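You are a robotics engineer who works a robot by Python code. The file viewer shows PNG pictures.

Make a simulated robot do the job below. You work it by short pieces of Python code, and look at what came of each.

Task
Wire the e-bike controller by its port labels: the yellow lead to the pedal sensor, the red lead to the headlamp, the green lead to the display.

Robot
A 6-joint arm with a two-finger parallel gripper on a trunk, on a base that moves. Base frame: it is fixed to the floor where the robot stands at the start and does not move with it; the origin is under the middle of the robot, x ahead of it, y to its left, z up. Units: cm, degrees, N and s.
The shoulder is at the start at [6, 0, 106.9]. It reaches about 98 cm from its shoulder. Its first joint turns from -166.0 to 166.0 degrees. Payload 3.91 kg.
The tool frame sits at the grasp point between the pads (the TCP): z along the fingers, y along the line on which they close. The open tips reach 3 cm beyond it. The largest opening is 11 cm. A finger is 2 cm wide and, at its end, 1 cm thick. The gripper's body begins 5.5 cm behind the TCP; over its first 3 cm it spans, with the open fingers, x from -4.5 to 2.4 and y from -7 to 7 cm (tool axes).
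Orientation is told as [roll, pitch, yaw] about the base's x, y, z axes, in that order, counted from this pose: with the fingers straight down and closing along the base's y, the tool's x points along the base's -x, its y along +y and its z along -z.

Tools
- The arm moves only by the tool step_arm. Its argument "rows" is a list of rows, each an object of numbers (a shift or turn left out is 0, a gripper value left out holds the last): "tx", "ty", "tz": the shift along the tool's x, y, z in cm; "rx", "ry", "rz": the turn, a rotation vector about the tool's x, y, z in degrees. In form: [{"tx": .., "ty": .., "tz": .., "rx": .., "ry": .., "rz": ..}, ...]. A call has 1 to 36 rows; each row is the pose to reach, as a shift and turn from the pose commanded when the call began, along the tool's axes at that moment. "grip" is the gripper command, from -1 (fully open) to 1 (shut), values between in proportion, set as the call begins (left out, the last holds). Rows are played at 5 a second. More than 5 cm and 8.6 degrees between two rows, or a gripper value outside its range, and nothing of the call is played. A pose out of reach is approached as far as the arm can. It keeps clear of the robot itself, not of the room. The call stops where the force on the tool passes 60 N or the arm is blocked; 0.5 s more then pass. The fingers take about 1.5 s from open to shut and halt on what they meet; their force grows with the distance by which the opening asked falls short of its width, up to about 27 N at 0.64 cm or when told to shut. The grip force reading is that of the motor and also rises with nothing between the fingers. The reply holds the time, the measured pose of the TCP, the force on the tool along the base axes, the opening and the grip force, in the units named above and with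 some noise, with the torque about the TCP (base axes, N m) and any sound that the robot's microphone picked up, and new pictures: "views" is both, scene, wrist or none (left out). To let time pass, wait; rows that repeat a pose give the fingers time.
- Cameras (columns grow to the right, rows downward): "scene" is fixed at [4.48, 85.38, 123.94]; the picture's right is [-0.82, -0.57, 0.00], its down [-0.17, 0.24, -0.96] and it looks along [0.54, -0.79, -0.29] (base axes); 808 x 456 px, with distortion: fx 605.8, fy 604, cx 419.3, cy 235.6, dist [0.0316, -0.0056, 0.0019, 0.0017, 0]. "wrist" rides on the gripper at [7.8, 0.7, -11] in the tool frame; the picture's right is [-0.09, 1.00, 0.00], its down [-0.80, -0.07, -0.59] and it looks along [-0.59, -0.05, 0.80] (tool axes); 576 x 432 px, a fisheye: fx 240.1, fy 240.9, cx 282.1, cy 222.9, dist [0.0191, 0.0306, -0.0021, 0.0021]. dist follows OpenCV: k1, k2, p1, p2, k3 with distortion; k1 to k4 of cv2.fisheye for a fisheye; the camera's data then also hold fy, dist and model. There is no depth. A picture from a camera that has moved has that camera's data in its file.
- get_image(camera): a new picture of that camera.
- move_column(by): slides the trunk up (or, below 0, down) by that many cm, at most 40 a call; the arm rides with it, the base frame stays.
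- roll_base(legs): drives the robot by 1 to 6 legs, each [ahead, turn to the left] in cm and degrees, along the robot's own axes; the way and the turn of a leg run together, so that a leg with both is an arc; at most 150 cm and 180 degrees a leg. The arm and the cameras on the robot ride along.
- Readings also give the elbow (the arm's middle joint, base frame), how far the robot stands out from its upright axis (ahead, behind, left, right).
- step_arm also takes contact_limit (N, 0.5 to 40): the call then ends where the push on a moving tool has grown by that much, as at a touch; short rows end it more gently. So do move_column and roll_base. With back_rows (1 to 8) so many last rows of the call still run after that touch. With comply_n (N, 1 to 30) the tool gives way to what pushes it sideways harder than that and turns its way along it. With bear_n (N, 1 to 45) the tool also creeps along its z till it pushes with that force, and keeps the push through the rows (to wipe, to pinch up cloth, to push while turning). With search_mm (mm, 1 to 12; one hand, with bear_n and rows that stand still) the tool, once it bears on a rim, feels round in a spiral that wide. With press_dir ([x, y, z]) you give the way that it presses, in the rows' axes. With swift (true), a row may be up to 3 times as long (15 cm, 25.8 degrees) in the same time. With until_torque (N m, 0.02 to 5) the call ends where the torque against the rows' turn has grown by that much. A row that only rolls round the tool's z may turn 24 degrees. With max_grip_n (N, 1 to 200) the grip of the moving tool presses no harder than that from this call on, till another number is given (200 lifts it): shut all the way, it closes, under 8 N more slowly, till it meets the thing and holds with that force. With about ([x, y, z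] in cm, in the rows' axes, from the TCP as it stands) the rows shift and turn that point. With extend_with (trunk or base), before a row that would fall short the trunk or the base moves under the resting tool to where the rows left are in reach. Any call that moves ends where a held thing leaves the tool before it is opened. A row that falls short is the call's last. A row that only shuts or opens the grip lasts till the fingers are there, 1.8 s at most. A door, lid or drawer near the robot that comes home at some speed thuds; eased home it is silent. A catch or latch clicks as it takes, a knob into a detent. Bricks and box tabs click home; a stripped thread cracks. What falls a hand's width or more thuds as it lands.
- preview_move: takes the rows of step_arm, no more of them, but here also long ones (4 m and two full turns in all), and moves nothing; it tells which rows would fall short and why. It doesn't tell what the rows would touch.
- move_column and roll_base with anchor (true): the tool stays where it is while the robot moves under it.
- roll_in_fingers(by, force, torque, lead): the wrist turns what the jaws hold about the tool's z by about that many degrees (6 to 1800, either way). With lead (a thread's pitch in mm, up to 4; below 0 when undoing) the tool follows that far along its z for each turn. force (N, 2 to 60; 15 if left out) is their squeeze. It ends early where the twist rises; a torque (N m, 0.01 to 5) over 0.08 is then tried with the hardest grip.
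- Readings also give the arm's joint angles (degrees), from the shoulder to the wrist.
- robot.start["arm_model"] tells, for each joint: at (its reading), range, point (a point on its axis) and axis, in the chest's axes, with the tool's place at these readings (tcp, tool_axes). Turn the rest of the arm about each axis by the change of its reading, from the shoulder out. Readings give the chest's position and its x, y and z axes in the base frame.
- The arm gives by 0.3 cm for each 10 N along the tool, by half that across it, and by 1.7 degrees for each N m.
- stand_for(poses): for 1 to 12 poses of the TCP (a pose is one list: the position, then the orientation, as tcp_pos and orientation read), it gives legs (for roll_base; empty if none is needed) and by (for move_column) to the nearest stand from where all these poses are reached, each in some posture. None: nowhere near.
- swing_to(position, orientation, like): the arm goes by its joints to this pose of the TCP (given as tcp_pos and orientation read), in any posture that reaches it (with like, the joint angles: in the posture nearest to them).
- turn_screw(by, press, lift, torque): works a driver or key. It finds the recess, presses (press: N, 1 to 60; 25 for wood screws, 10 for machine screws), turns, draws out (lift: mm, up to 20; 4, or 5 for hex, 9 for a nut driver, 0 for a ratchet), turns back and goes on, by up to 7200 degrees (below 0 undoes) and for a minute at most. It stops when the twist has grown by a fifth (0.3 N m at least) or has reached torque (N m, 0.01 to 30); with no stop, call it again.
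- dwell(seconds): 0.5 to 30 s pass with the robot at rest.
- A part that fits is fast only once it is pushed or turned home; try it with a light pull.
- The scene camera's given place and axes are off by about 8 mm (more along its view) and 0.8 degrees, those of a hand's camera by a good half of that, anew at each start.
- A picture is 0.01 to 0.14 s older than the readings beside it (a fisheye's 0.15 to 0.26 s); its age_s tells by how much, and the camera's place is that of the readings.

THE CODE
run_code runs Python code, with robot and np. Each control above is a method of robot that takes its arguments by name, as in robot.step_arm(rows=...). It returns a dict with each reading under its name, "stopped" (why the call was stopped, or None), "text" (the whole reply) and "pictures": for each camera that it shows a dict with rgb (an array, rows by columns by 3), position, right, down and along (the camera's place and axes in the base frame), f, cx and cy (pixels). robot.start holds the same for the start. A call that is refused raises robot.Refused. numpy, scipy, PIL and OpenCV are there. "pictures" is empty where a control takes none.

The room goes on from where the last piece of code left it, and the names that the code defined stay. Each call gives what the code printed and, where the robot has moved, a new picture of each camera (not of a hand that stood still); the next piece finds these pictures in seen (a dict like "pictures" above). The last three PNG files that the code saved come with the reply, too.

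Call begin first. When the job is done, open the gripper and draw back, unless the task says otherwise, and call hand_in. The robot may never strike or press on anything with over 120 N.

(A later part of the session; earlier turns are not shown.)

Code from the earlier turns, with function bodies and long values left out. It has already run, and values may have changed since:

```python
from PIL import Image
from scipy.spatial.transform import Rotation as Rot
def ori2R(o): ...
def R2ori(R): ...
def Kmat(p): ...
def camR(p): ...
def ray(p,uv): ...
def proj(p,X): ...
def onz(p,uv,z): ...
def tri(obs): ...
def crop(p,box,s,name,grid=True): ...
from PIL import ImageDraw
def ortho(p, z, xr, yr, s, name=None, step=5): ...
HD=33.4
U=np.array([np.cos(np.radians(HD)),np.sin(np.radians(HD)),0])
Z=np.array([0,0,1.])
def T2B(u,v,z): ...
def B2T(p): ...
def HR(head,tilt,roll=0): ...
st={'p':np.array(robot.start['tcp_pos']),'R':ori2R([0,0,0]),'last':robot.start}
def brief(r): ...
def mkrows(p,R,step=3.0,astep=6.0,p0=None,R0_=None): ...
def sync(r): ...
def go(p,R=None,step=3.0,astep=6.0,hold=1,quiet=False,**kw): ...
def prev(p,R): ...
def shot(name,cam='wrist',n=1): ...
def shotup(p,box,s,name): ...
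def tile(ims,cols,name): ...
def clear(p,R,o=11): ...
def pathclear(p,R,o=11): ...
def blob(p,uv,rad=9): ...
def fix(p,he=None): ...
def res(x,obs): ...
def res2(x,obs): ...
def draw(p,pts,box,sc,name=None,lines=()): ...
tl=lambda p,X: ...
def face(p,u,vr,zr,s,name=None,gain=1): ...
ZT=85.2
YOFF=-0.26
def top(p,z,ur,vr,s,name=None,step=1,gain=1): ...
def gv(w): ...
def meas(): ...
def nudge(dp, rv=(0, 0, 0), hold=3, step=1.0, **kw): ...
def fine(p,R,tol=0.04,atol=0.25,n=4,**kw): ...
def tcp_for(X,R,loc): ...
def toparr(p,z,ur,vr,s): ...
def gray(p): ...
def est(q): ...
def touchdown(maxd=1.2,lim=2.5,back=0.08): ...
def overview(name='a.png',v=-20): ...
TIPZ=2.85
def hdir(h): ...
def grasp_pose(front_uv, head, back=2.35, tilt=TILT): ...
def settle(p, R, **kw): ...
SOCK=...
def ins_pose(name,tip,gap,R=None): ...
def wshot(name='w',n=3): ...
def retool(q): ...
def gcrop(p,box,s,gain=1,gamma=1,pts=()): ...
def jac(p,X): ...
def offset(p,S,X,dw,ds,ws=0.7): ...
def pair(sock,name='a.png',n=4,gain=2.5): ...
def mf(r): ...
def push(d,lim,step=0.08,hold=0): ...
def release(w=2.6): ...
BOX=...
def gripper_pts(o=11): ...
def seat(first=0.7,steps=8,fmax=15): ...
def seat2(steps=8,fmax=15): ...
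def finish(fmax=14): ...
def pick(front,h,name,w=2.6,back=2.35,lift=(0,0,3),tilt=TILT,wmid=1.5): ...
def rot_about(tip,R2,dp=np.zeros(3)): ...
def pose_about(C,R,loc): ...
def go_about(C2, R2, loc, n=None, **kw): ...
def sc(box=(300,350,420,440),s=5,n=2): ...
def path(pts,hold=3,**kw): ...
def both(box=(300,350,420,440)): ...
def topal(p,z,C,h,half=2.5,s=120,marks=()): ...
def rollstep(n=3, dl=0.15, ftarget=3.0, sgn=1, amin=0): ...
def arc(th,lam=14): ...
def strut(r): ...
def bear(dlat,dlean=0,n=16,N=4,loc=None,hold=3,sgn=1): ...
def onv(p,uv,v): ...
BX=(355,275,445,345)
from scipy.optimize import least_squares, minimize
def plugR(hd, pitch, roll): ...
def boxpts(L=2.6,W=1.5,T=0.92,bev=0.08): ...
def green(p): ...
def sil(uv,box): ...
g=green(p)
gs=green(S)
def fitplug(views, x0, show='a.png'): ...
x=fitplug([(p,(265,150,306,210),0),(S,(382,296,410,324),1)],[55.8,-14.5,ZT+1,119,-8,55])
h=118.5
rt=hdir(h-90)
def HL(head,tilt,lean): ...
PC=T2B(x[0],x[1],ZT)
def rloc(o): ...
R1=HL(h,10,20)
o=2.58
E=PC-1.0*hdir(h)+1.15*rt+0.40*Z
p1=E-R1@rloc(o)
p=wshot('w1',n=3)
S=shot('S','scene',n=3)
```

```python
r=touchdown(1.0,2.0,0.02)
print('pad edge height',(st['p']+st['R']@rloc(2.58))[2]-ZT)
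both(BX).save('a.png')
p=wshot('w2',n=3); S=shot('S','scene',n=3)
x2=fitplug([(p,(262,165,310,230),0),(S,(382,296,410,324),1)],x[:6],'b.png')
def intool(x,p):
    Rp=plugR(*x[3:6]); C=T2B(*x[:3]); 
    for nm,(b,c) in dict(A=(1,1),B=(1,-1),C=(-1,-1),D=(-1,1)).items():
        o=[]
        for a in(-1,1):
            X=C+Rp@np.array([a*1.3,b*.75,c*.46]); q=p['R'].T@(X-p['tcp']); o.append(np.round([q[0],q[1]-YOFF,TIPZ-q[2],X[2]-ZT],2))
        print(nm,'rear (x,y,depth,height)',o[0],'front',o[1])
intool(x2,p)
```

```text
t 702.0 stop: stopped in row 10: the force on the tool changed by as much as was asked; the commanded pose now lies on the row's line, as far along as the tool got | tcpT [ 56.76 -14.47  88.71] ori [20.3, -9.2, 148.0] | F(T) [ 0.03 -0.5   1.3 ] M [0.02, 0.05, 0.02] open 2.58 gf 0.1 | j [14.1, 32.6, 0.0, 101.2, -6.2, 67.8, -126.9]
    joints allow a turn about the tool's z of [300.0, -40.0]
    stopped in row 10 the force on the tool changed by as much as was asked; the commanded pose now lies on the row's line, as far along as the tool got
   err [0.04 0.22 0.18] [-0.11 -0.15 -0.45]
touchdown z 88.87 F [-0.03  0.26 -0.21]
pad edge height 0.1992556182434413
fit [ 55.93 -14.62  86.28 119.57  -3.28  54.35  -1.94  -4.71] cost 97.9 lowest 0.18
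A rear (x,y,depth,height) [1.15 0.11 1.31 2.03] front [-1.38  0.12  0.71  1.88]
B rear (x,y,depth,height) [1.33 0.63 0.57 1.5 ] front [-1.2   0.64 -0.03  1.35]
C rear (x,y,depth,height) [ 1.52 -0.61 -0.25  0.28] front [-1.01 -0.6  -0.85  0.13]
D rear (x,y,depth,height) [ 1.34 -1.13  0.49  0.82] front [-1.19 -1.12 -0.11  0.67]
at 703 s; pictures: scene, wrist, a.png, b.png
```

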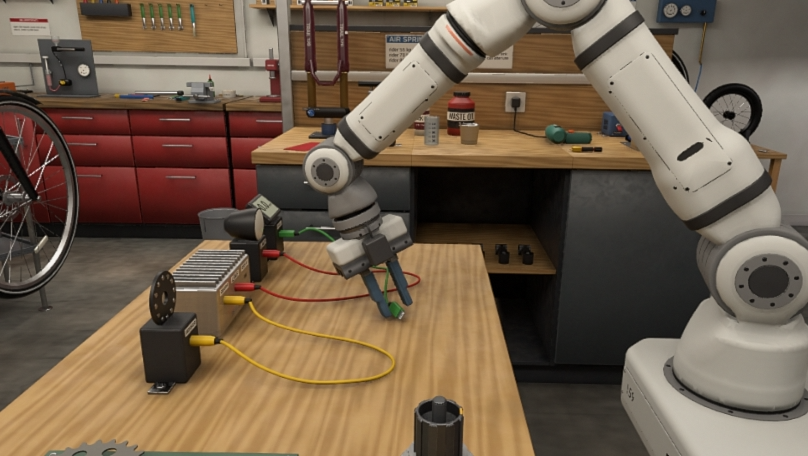

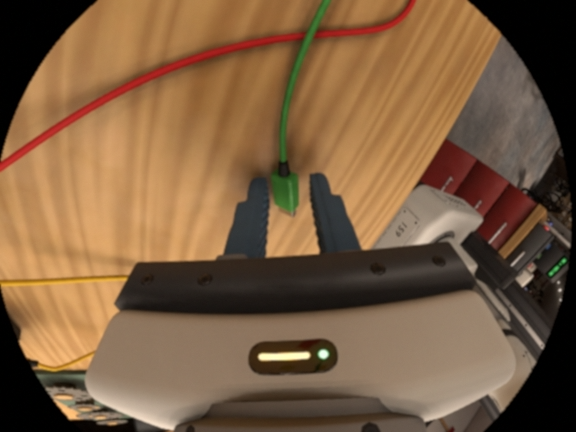

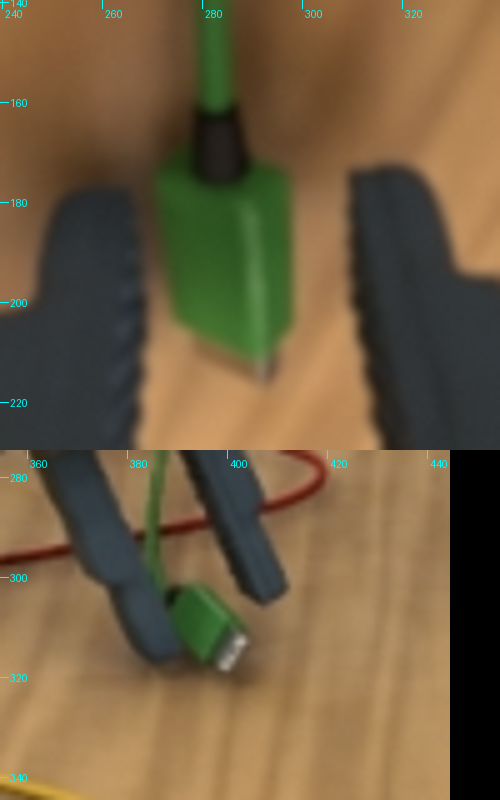

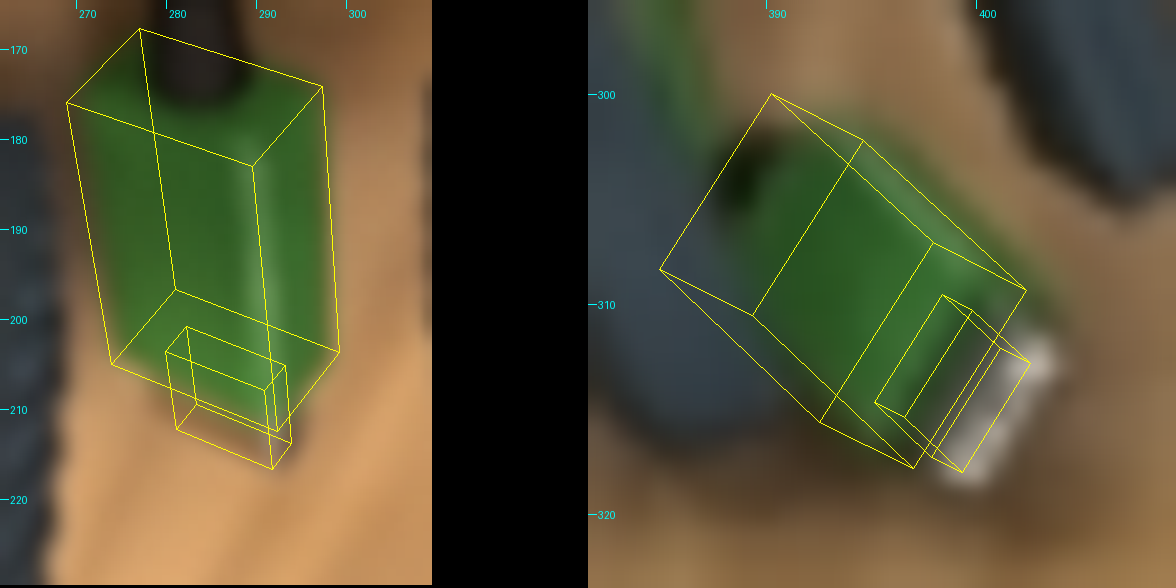

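```python
c=-st['R'][:,1]
r=go(st['p']+0.03*c-0.05*Z,grip=gv(2.1),hold=4,quiet=True); print(r['opening'],mf(r))
i1=both(BX)
r=go(st['p']+0.05*c-0.02*Z,grip=1,max_grip_n=5,hold=10,quiet=True); print(r['opening'],r['gripper_force'],mf(r))
i2=both(BX)
r=robot.dwell(seconds=1); print(r['opening'],r['gripper_force'],mf(r))
tile([i1,i2],2,'a.png')
```

```text
2.12 [ 0.5  -0.09  0.16]
1.82 5.8 [ 0.03 -0.14  0.67]
1.82 5.2 [-0.14 -0.11  0.7 ]
at 708 s; pictures: scene, wrist, a.png
```

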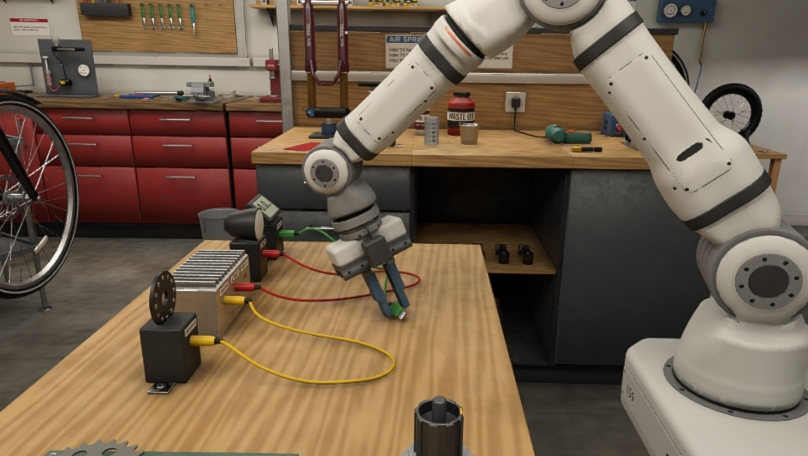

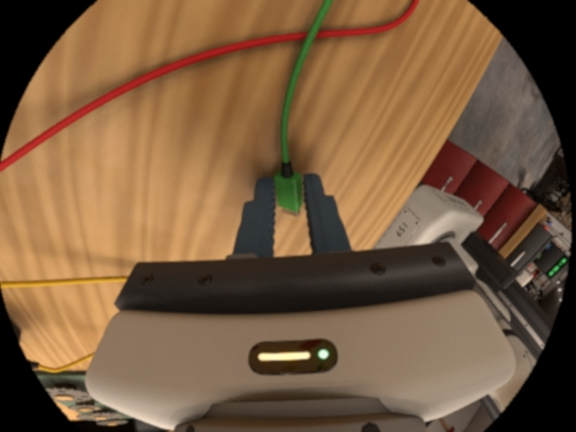

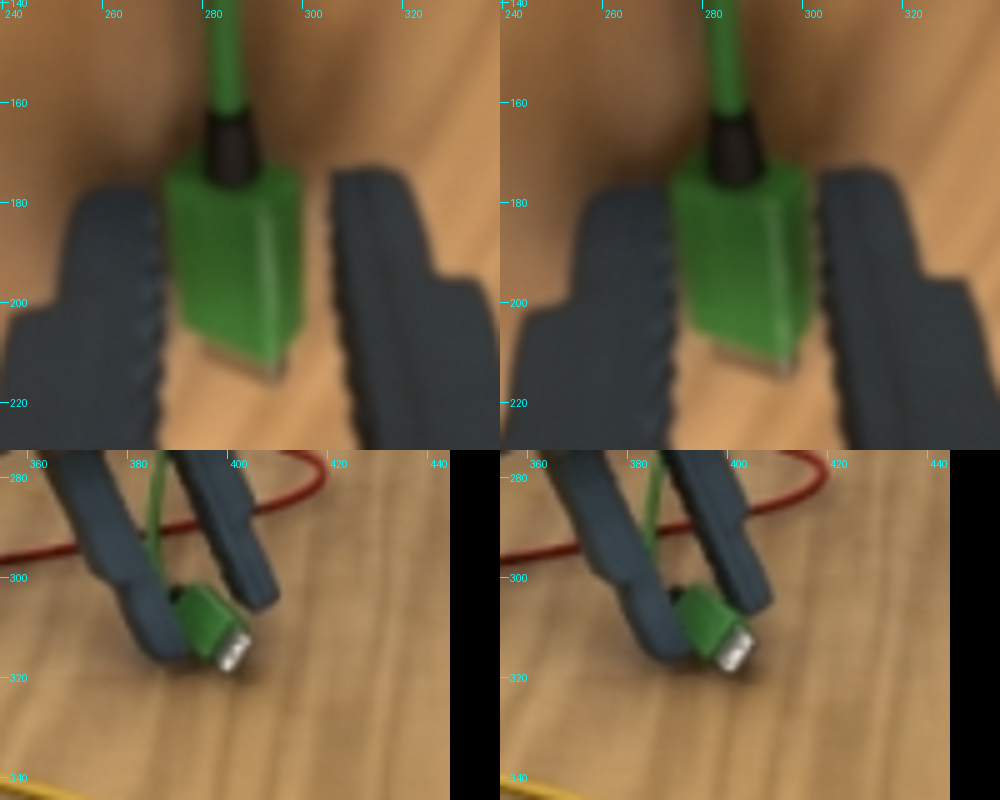

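```python
ploc=np.array([0,YOFF,TIPZ-0.2])
r=nudge(0.4*Z,hold=1,step=0.2)
C=st['p']+st['R']@ploc
r=go_about(C,HL(h,10,0),ploc,n=12)
both(BX).save('a.png')
p=wshot('w3',n=3); S=shot('S','scene',n=3)
x3=fitplug([(p,(268,165,310,230),0),(S,(382,294,410,322),1)],np.r_[B2T(C),118,-3,35],'b.png'); intool(x3,p)
```

```text
t 711.7 stop: None | tcpT [ 55.98 -14.87  89.03] ori [-0.1, -10.0, 151.7] | F(T) [-0.28 -0.06 -0.1 ] M [0.0, -0.01, 0.0] open 1.82 gf 5.3 | j [20.4, 25.2, 0.0, 111.4, 8.6, 51.3, -144.4]
    mean force [0.06, 0.13, 0.06]
    joints allow a turn about the tool's z of [310.0, -20.0]
fit [ 55.88 -14.69  86.55 119.1   -2.38  24.17  -0.21  -5.05] cost 130.1 lowest 0.61
A rear (x,y,depth,height) [1.25 0.46 1.45 2.13] front [-1.29  0.5   0.89  2.02]
B rear (x,y,depth,height) [1.44 0.84 0.63 1.29] front [-1.1   0.87  0.08  1.19]
C rear (x,y,depth,height) [ 1.55 -0.53  0.03  0.68] front [-0.99 -0.49 -0.53  0.57]
D rear (x,y,depth,height) [ 1.36 -0.91  0.85  1.52] front [-1.17 -0.87  0.29  1.41]
at 712 s; pictures: scene, wrist, a.png, b.png
```

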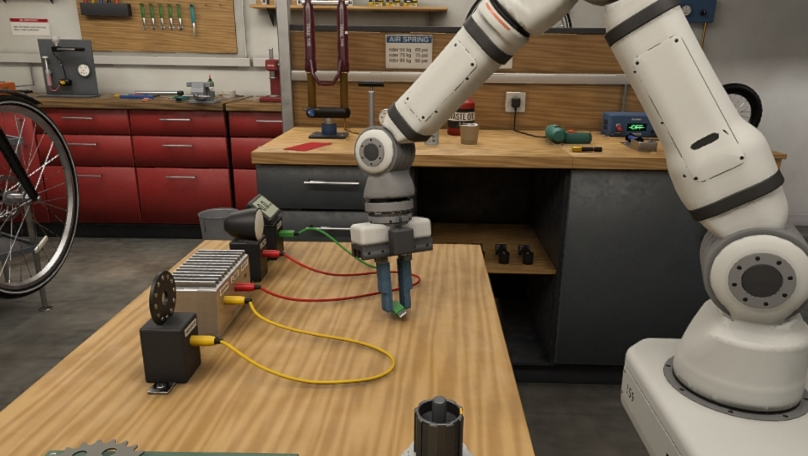

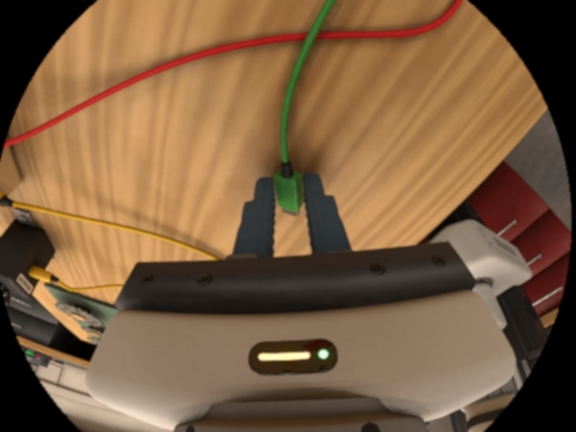

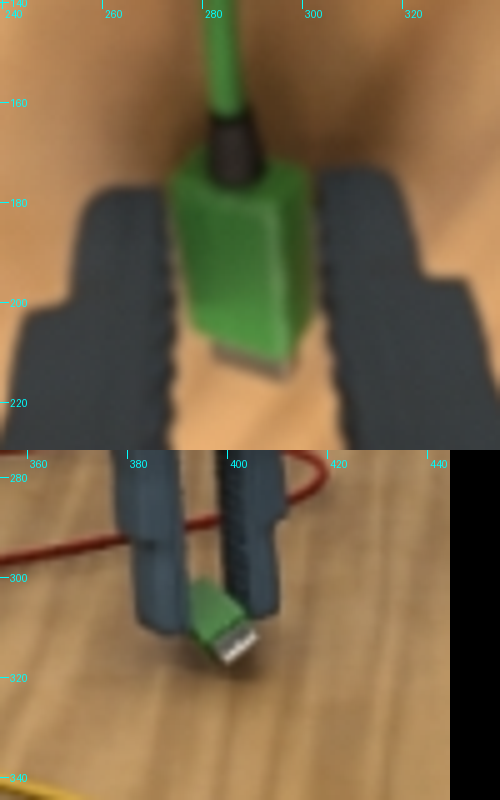

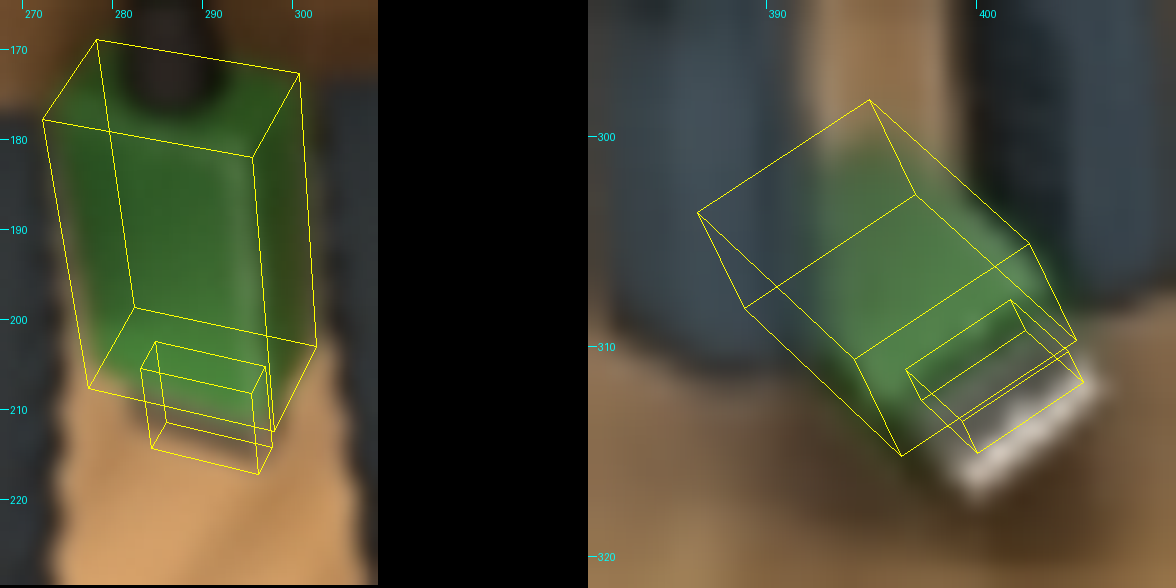

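```python
print(B2T(st['p']))
r=nudge((88.75-st['p'][2])*Z,hold=2,step=0.1); print(B2T(st['p']),r['opening'],mf(r))
ims=[]
for i in range(5):
    r=nudge(-0.12*Z-0.04*rt,hold=3,step=0.06); print(B2T(st['p']),r['tcp_pos'][2],r['opening'],r['gripper_force'],mf(r))
    if i in (1,4): ims.append(both(BX))
    if mf(r)[2]>14: break
ims.append(both(BX))
tile(ims,len(ims),'a.png')
```

```text
[ 55.99 -15.08  89.1 ]
[ 55.99 -15.08  88.75] 1.82 [-0.15 -0.03  0.16]
[ 55.96 -15.1   88.63] 88.68 1.82 6.0 [0.69 1.14 2.59]
[ 55.92 -15.12  88.51] 88.66 1.82 5.1 [-0.31  0.51  3.03]
[ 55.89 -15.14  88.39] 88.3 1.76 4.5 [-0.14 -1.1   1.11]
[ 55.85 -15.16  88.27] 88.24 1.77 3.5 [-0.09  0.04  0.96]
[ 55.82 -15.18  88.15] 88.19 1.55 5.5 [-1.16 -0.3   2.25]
at 720 s; pictures: scene, wrist, a.png
```

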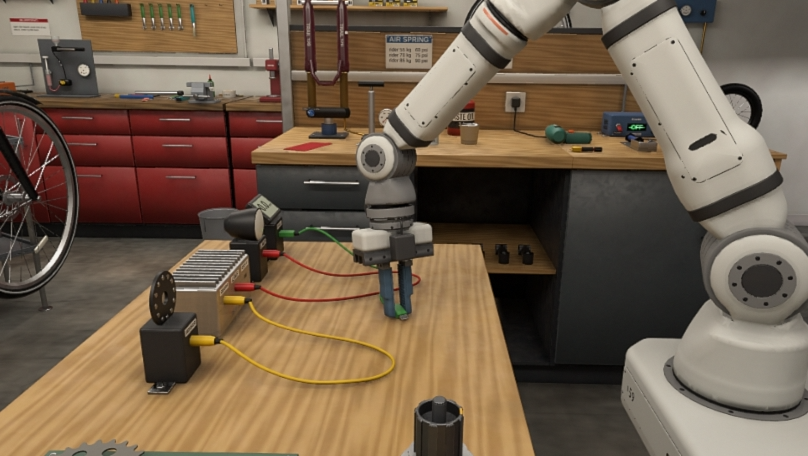

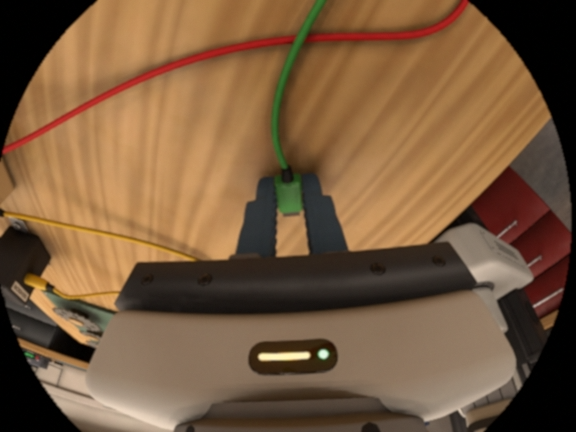

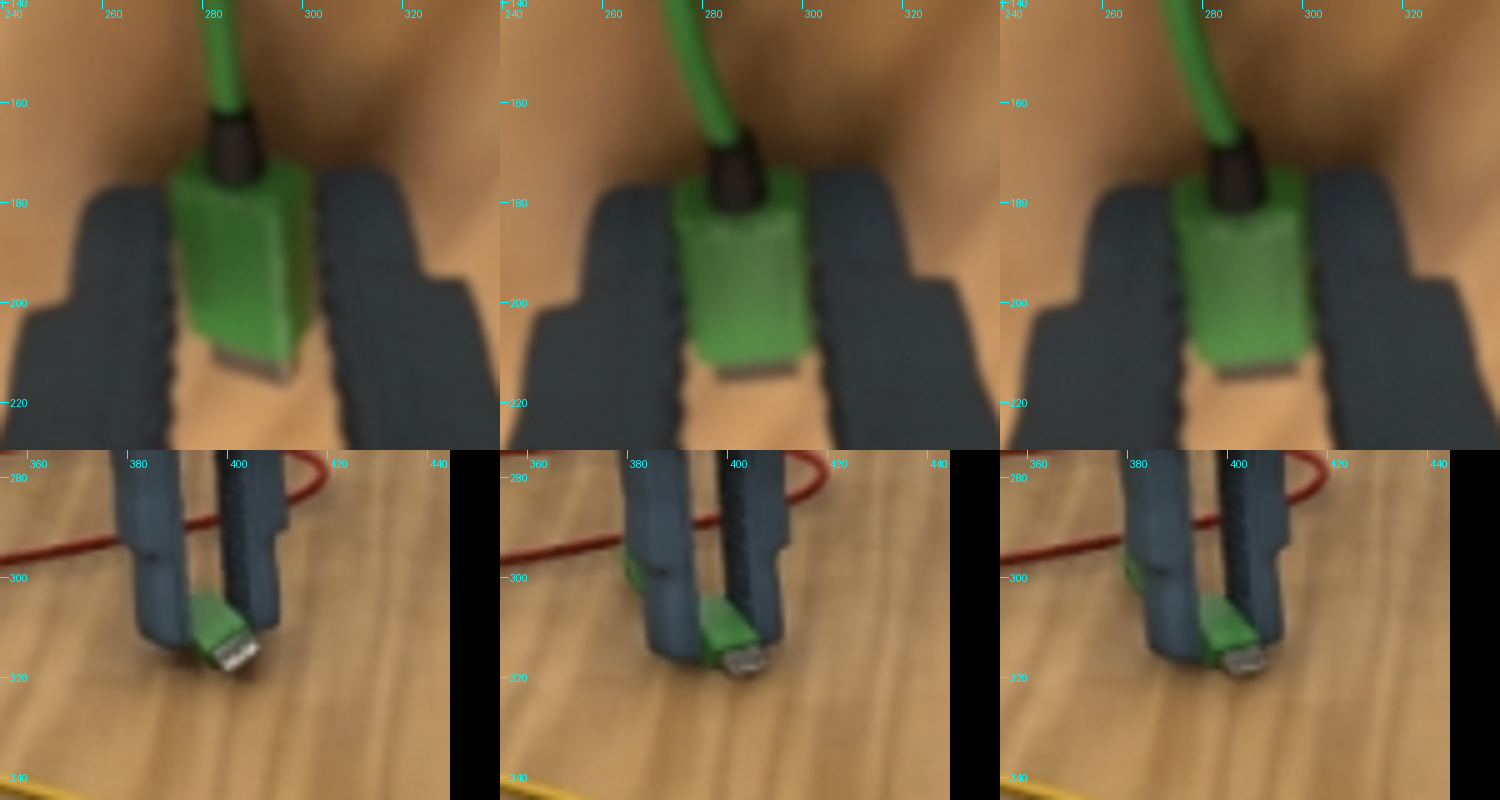

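```python
r=go(st['p']+0.03*Z,grip=1,max_grip_n=200,hold=6,quiet=True); print(r['opening'],r['gripper_force'],mf(r))
r=nudge(4*Z,hold=3,step=0.7); print(r['opening'],r['gripper_force'],mf(r))
both((355,255,445,325)).save('a.png')
p=wshot('w4',n=3)
```

```text
1.51 26.3 [ 0.03 -0.52  0.41]
1.5 26.8 [-0.15  0.17  0.08]
at 723 s; pictures: scene, wrist, a.png
```

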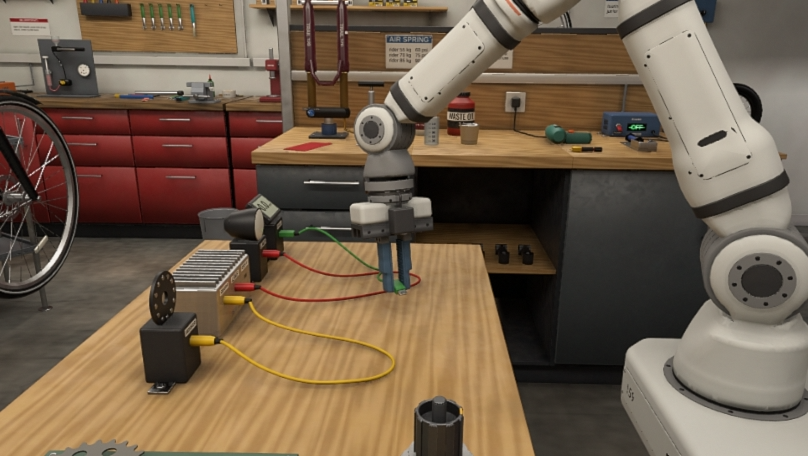

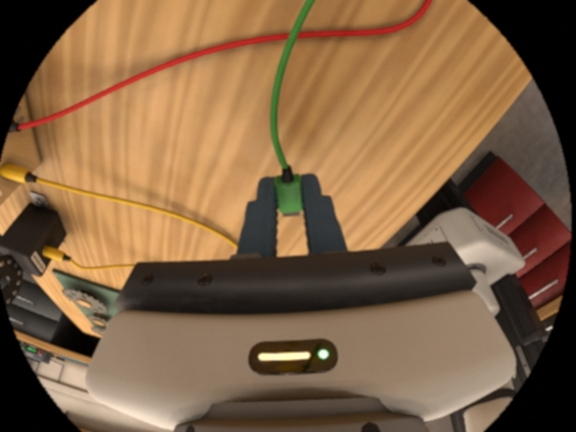

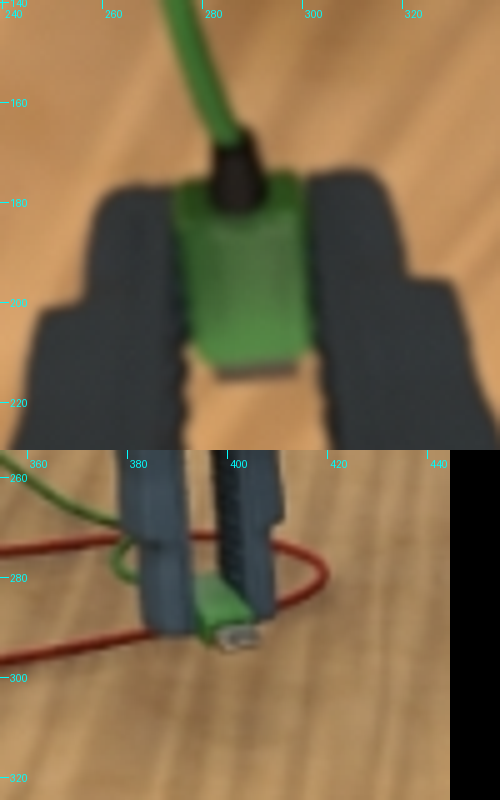

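```python
r=go(T2B(58,-15.5,96),HL(90,10,0),hold=1,step=1,astep=4,quiet=True); print(mf(r),r['opening'])
r=go(T2B(63,-17,96),HL(45,10,0),hold=1,step=1,astep=4,quiet=True); print(mf(r),r['opening'])
RG2=HL(0.3,10,0)
r=go(T2B(69,-18.4,95.5),RG2,hold=3,step=1,astep=4); print(mf(r),r['opening'])
S=shot('S','scene',n=4); p=wshot('w5',n=3)
c=np.round(proj(S,st['p']+st['R']@np.array([0,0,3]))).astype(int); print(c)
tile([crop(p,(250,160,330,240),9,None),crop(S,(c[0]-30,c[1]-35,c[0]+30,c[1]+25),12,None)],2,'a.png')
```

```text
[ 0.69 -0.22  0.6 ] 1.51
[-0.42  0.28  0.4 ] 1.51
t 730.8 stop: None | tcpT [ 69.   -18.33  95.43] ori [0.1, -9.7, 33.9] | F(T) [-0.25 -0.56 -0.2 ] M [0.0, -0.02, 0.04] open 1.51 gf 26.2 | j [17.9, 29.1, 0.0, 93.0, 4.3, 48.7, -20.8]
    mean force [0.37, -0.06, 0.08]
    joints allow a turn about the tool's z of [190.0, -150.0]
   err [ 0.    0.07 -0.07] [-0.09  0.3   0.22]
[ 0.28 -0.25  0.08] 1.51
[308 265]
at 731 s; pictures: scene, wrist, a.png
```

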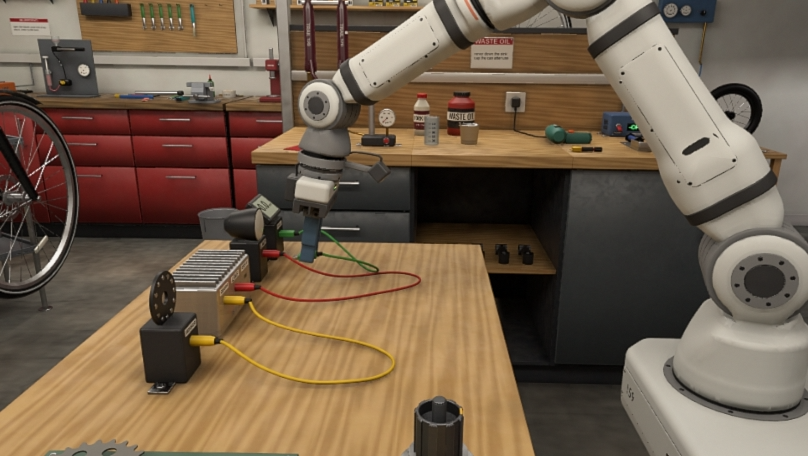

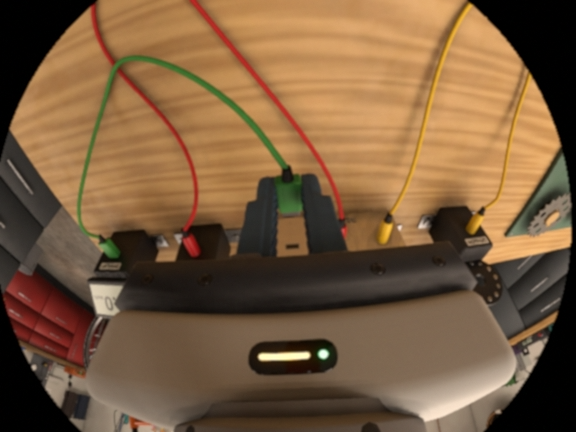

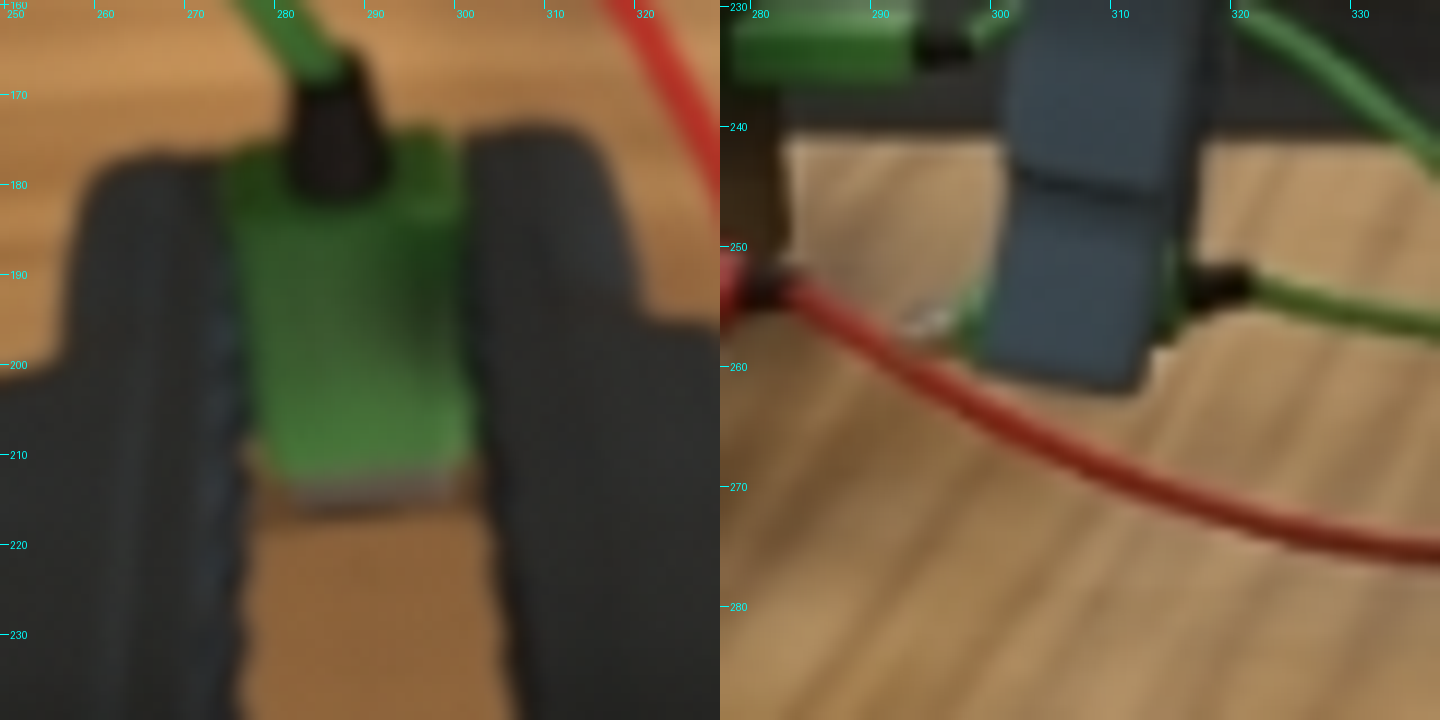

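```python
X=st['p']+st['R']@np.array([0,0,2.6]); a,b=proj(S,np.array([X-2*U,X+2*U])); print('U dir in scene',b-a)
tip=np.array([-2.3,-0.3,3.12]); RG2=HL(0.3,17,0)
pt=ins_pose('cD',tip,3.0,RG2)+T2B(0,0.1,0.05); print(clear(pt,RG2,1.5),clear(pt+3.9*U,RG2,2.9))
r=go(pt+1.5*Z-1*U,RG2,hold=1,step=0.8,astep=2,quiet=True)
r=go(pt,RG2,hold=4,step=0.5)
S=shot('S','scene',n=4); p=wshot('w6',n=3)
c=np.round(proj(S,st['p']+st['R']@np.array([0,0,3]))).astype(int); print(c)
X=st['p']+st['R']@np.array([0,0,2.6]); a,b=proj(S,np.array([X-2*U,X+2*U])); print('U dir in scene',b-a)
tile([crop(p,(250,160,330,250),8,None),crop(S,(c[0]-50,c[1]-35,c[0]+25,c[1]+25),12,None)],2,'a.png')
```

```text
U dir in scene [-26.06  -0.14]
(3.69, 2.17) (3.69, 0.43)
t 734.1 stop: None | tcpT [ 73.18 -17.95  91.85] ori [-0.1, -16.9, 33.5] | F(T) [ 0.72  0.72 -0.6 ] M [0.0, 0.02, 0.0] open 1.51 gf 26.6 | j [17.1, 33.9, 0.0, 91.9, 7.8, 38.3, -22.4]
    mean force [0.12, 0.16, 0.11]
    joints allow a turn about the tool's z of [190.0, -150.0]
   err [ 0.02  0.31 -0.06] [-0.14  0.03 -0.23]
[280 287]
U dir in scene [-25.81  -0.14]
at 734 s; pictures: scene, wrist, a.png
```

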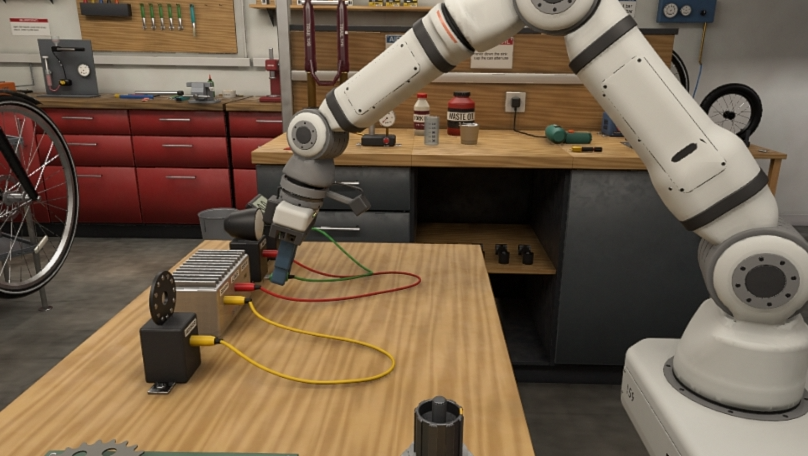

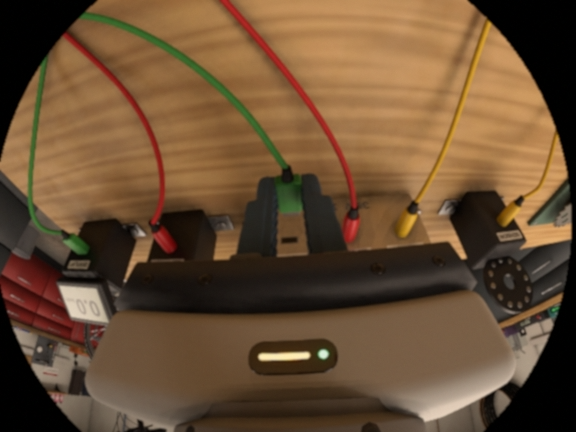

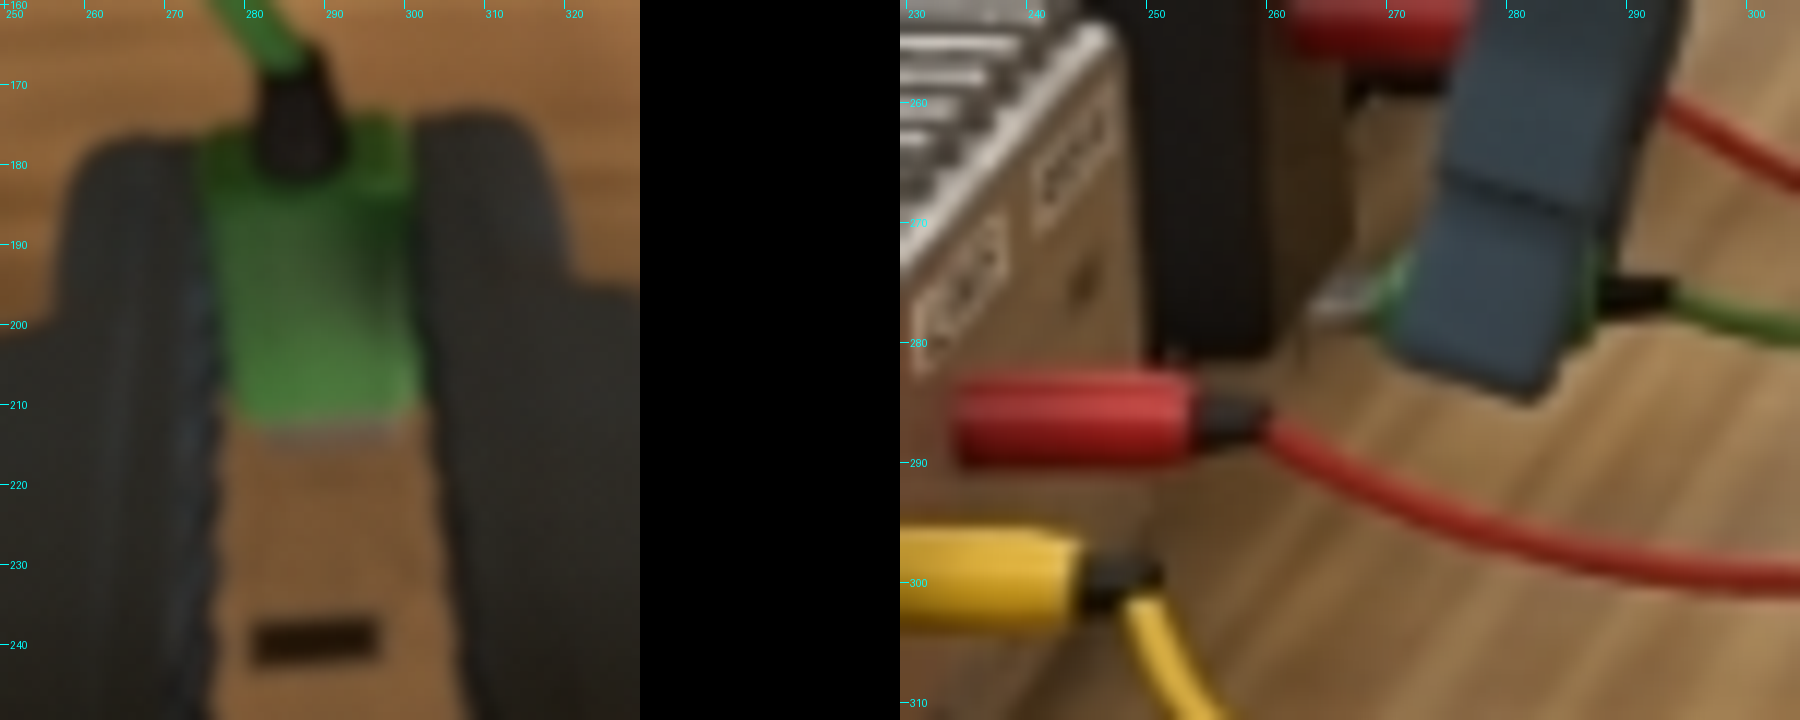

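```python
P=B2T(pt+3.9*U+gripper_pts(2.9)@RG2.T)
for a,b in BOX:
    d=np.linalg.norm(np.maximum(np.maximum(np.array(a)-P,P-np.array(b)),0),axis=1); i=d.argmin(); print(a,b,round(d[i],2),P[i],gripper_pts(2.9)[i])
r=nudge(2.0*U+0.1*Z,hold=4,step=0.4,contact_limit=4); print(mf(r))
p,S=pair('cD','a.png',gain=1.4)
crop(S,(215,170,335,300),8,'b.png')
```

```text
(79.3, -21.3, 85.2) (90, -6.2, 93.3) 0.43 [ 78.87 -20.97  89.48] [-1.   -2.71  2.85]
(79.3, 0.7, 85.2) (86, 5.6, 92.3) 13.54 [ 77.09 -11.53  97.68] [-1.74  6.74 -5.5 ]
(81, 0.4, 85.2) (84, 6, 99) 11.98 [ 79.73 -11.51  98.49] [-4.5   6.74 -5.5 ]
(79.3, -31.9, 85.2) (87, -26.5, 98) 1.1 [ 79.8  -25.51  98.49] [-4.5  -7.26 -5.5 ]
(79.5, -44.8, 85.2) (87, -37.3, 94.3) 12.42 [ 78.48 -25.52  98.08] [-3.12 -7.26 -5.5 ]
(46, 26, 85.2) (56, 37, 102) 40.64 [ 71.52 -11.56 101.73] [  2.4    6.74 -11.  ]
(74.5, 2.5, 88.5) (79.3, 3.9, 90.2) 15.44 [ 73.13 -11.55  96.47] [ 2.4   6.74 -5.5 ]
(74.5, -9.7, 88.5) (79.3, -8.2, 90.2) 6.05 [ 76.1  -15.58  91.62] [1.   2.69 0.  ]
(74.8, -30, 88.5) (79.3, -28.5, 90.2) 7.11 [ 73.2  -25.55  96.47] [ 2.4  -7.26 -5.5 ]
(74.8, -14.6, 88.5) (79.3, -13, 90.2) 1.47 [ 78.84 -16.07  89.48] [-1.    2.19  2.85]
(82, -44.8, 85.2) (87, -37.3, 97.5) 12.03 [ 79.8  -25.51  98.49] [-4.5  -7.26 -5.5 ]
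(75, -41.9, 88.5) (79.5, -40.1, 90.2) 15.95 [ 73.2  -25.55  96.47] [ 2.4  -7.26 -5.5 ]
[0.25 0.06 0.18]
at 736 s; pictures: scene, wrist, a.png, b.png
```

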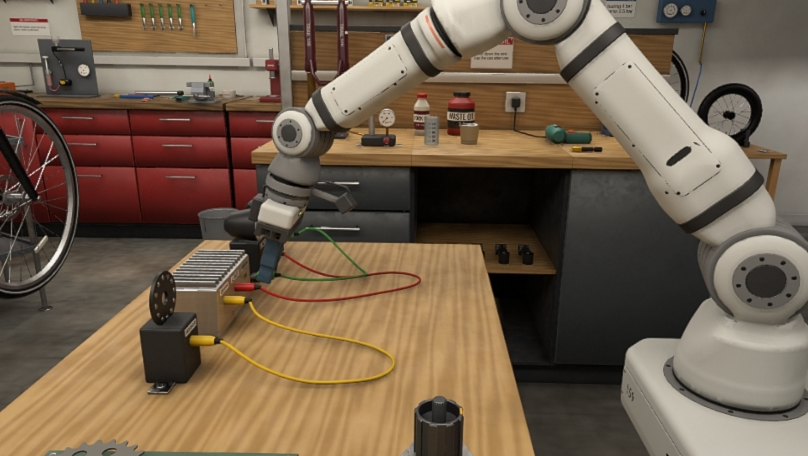

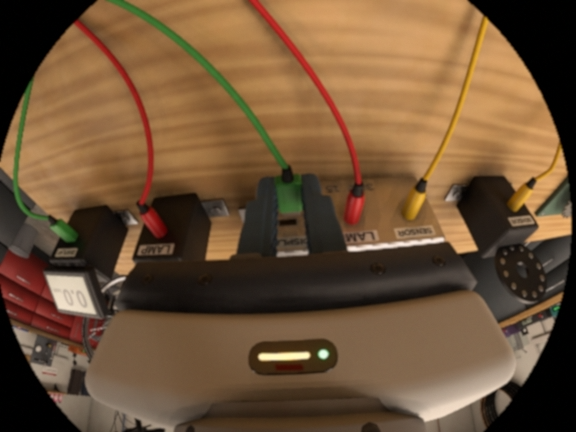

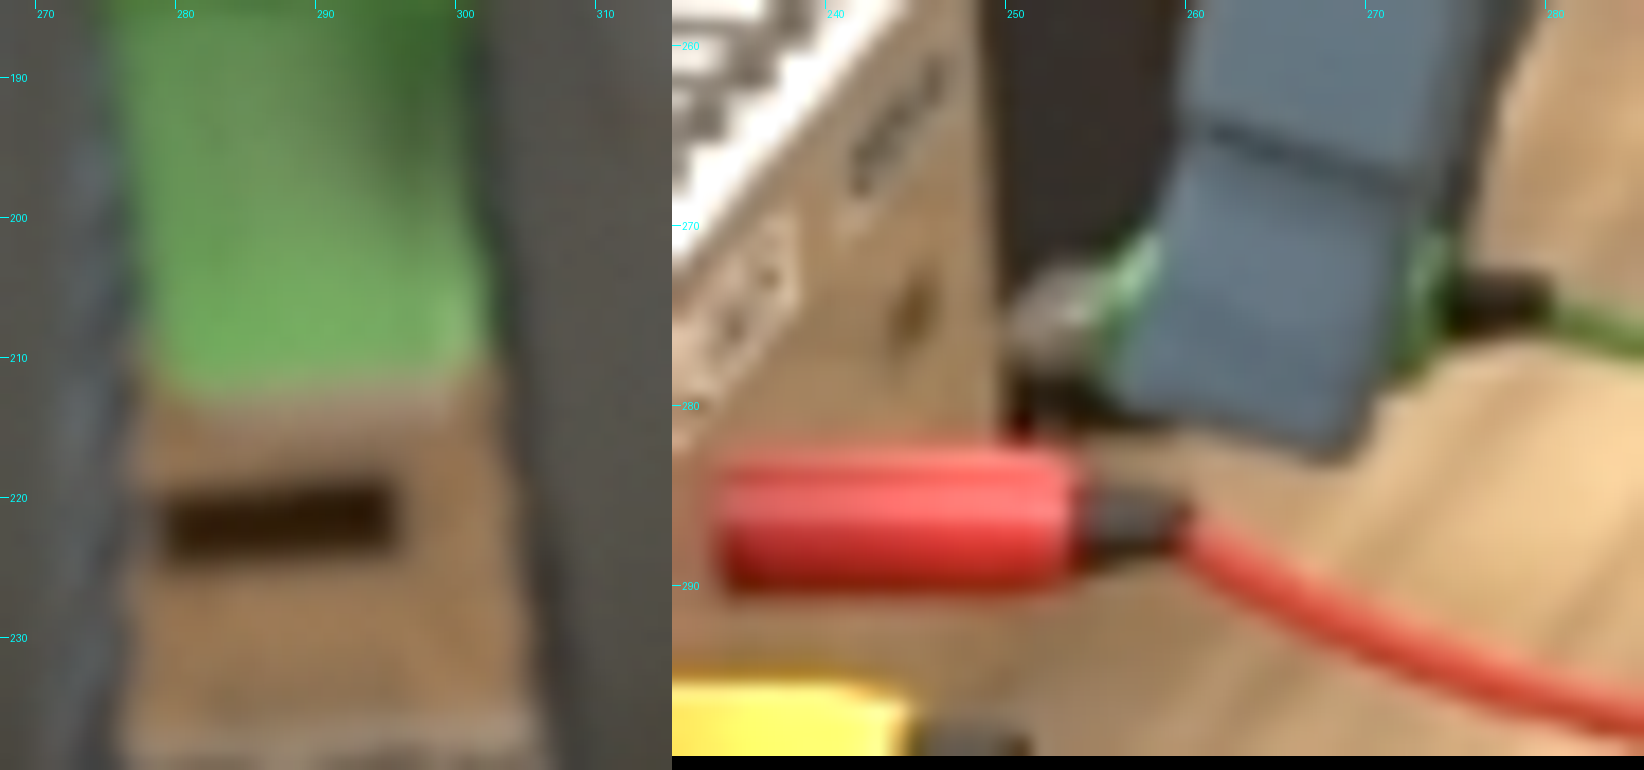

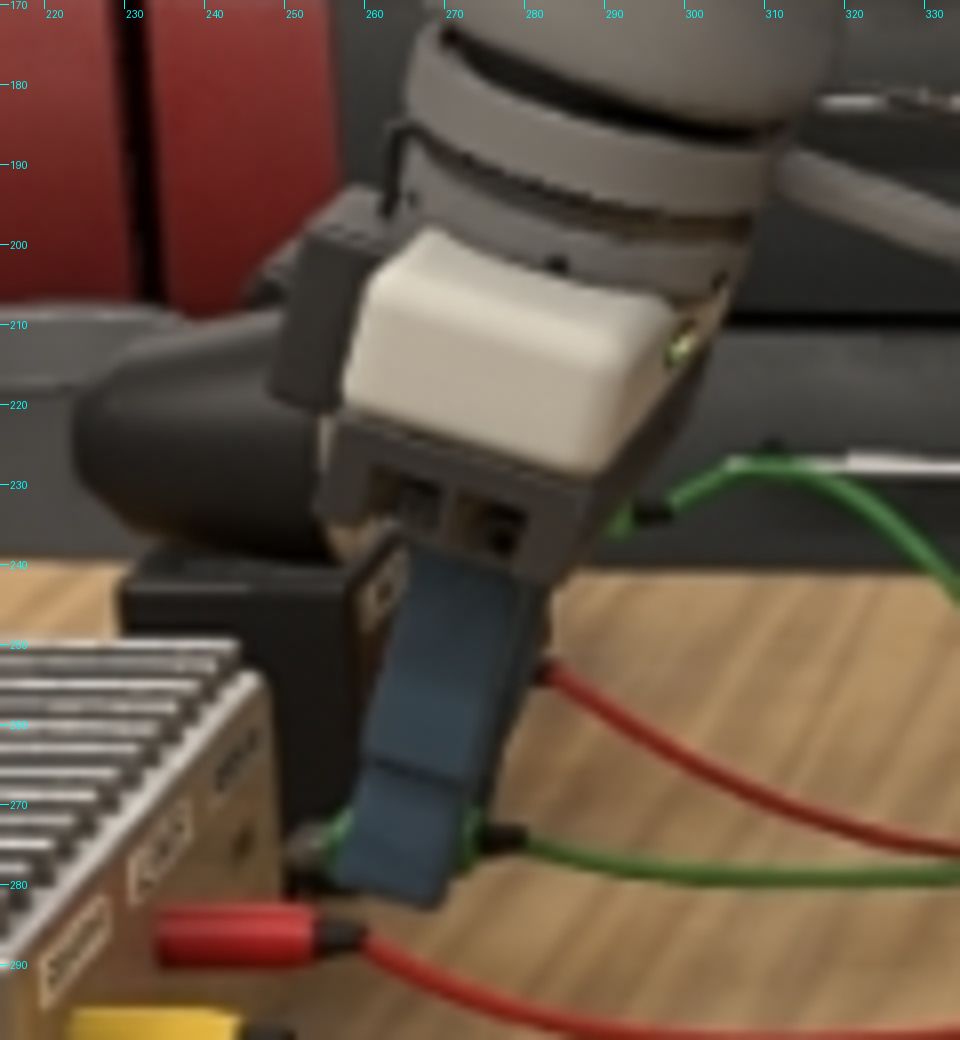

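```python
Xs=T2B(*SOCK['cD'])
d=offset(p,S,Xs,(287.4-290.6,221.8-215.3),(244.8-251.3,274.8-275.3))
RG2=HL(0.3,18.5,0)
r=rot_about(tip,RG2,T2B(d[0]-0.35,d[1],d[2])); print(mf(r))
p,S=pair('cD','a.png',gain=1.4)
```

```text
socket - tip (u,v,z) [ 1.03 -0.3  -0.16] res [-0.01  0.21  0.36  0.5 ]
[ 0.02 -0.07 -0.04]
at 738 s; pictures: scene, wrist, a.png
```

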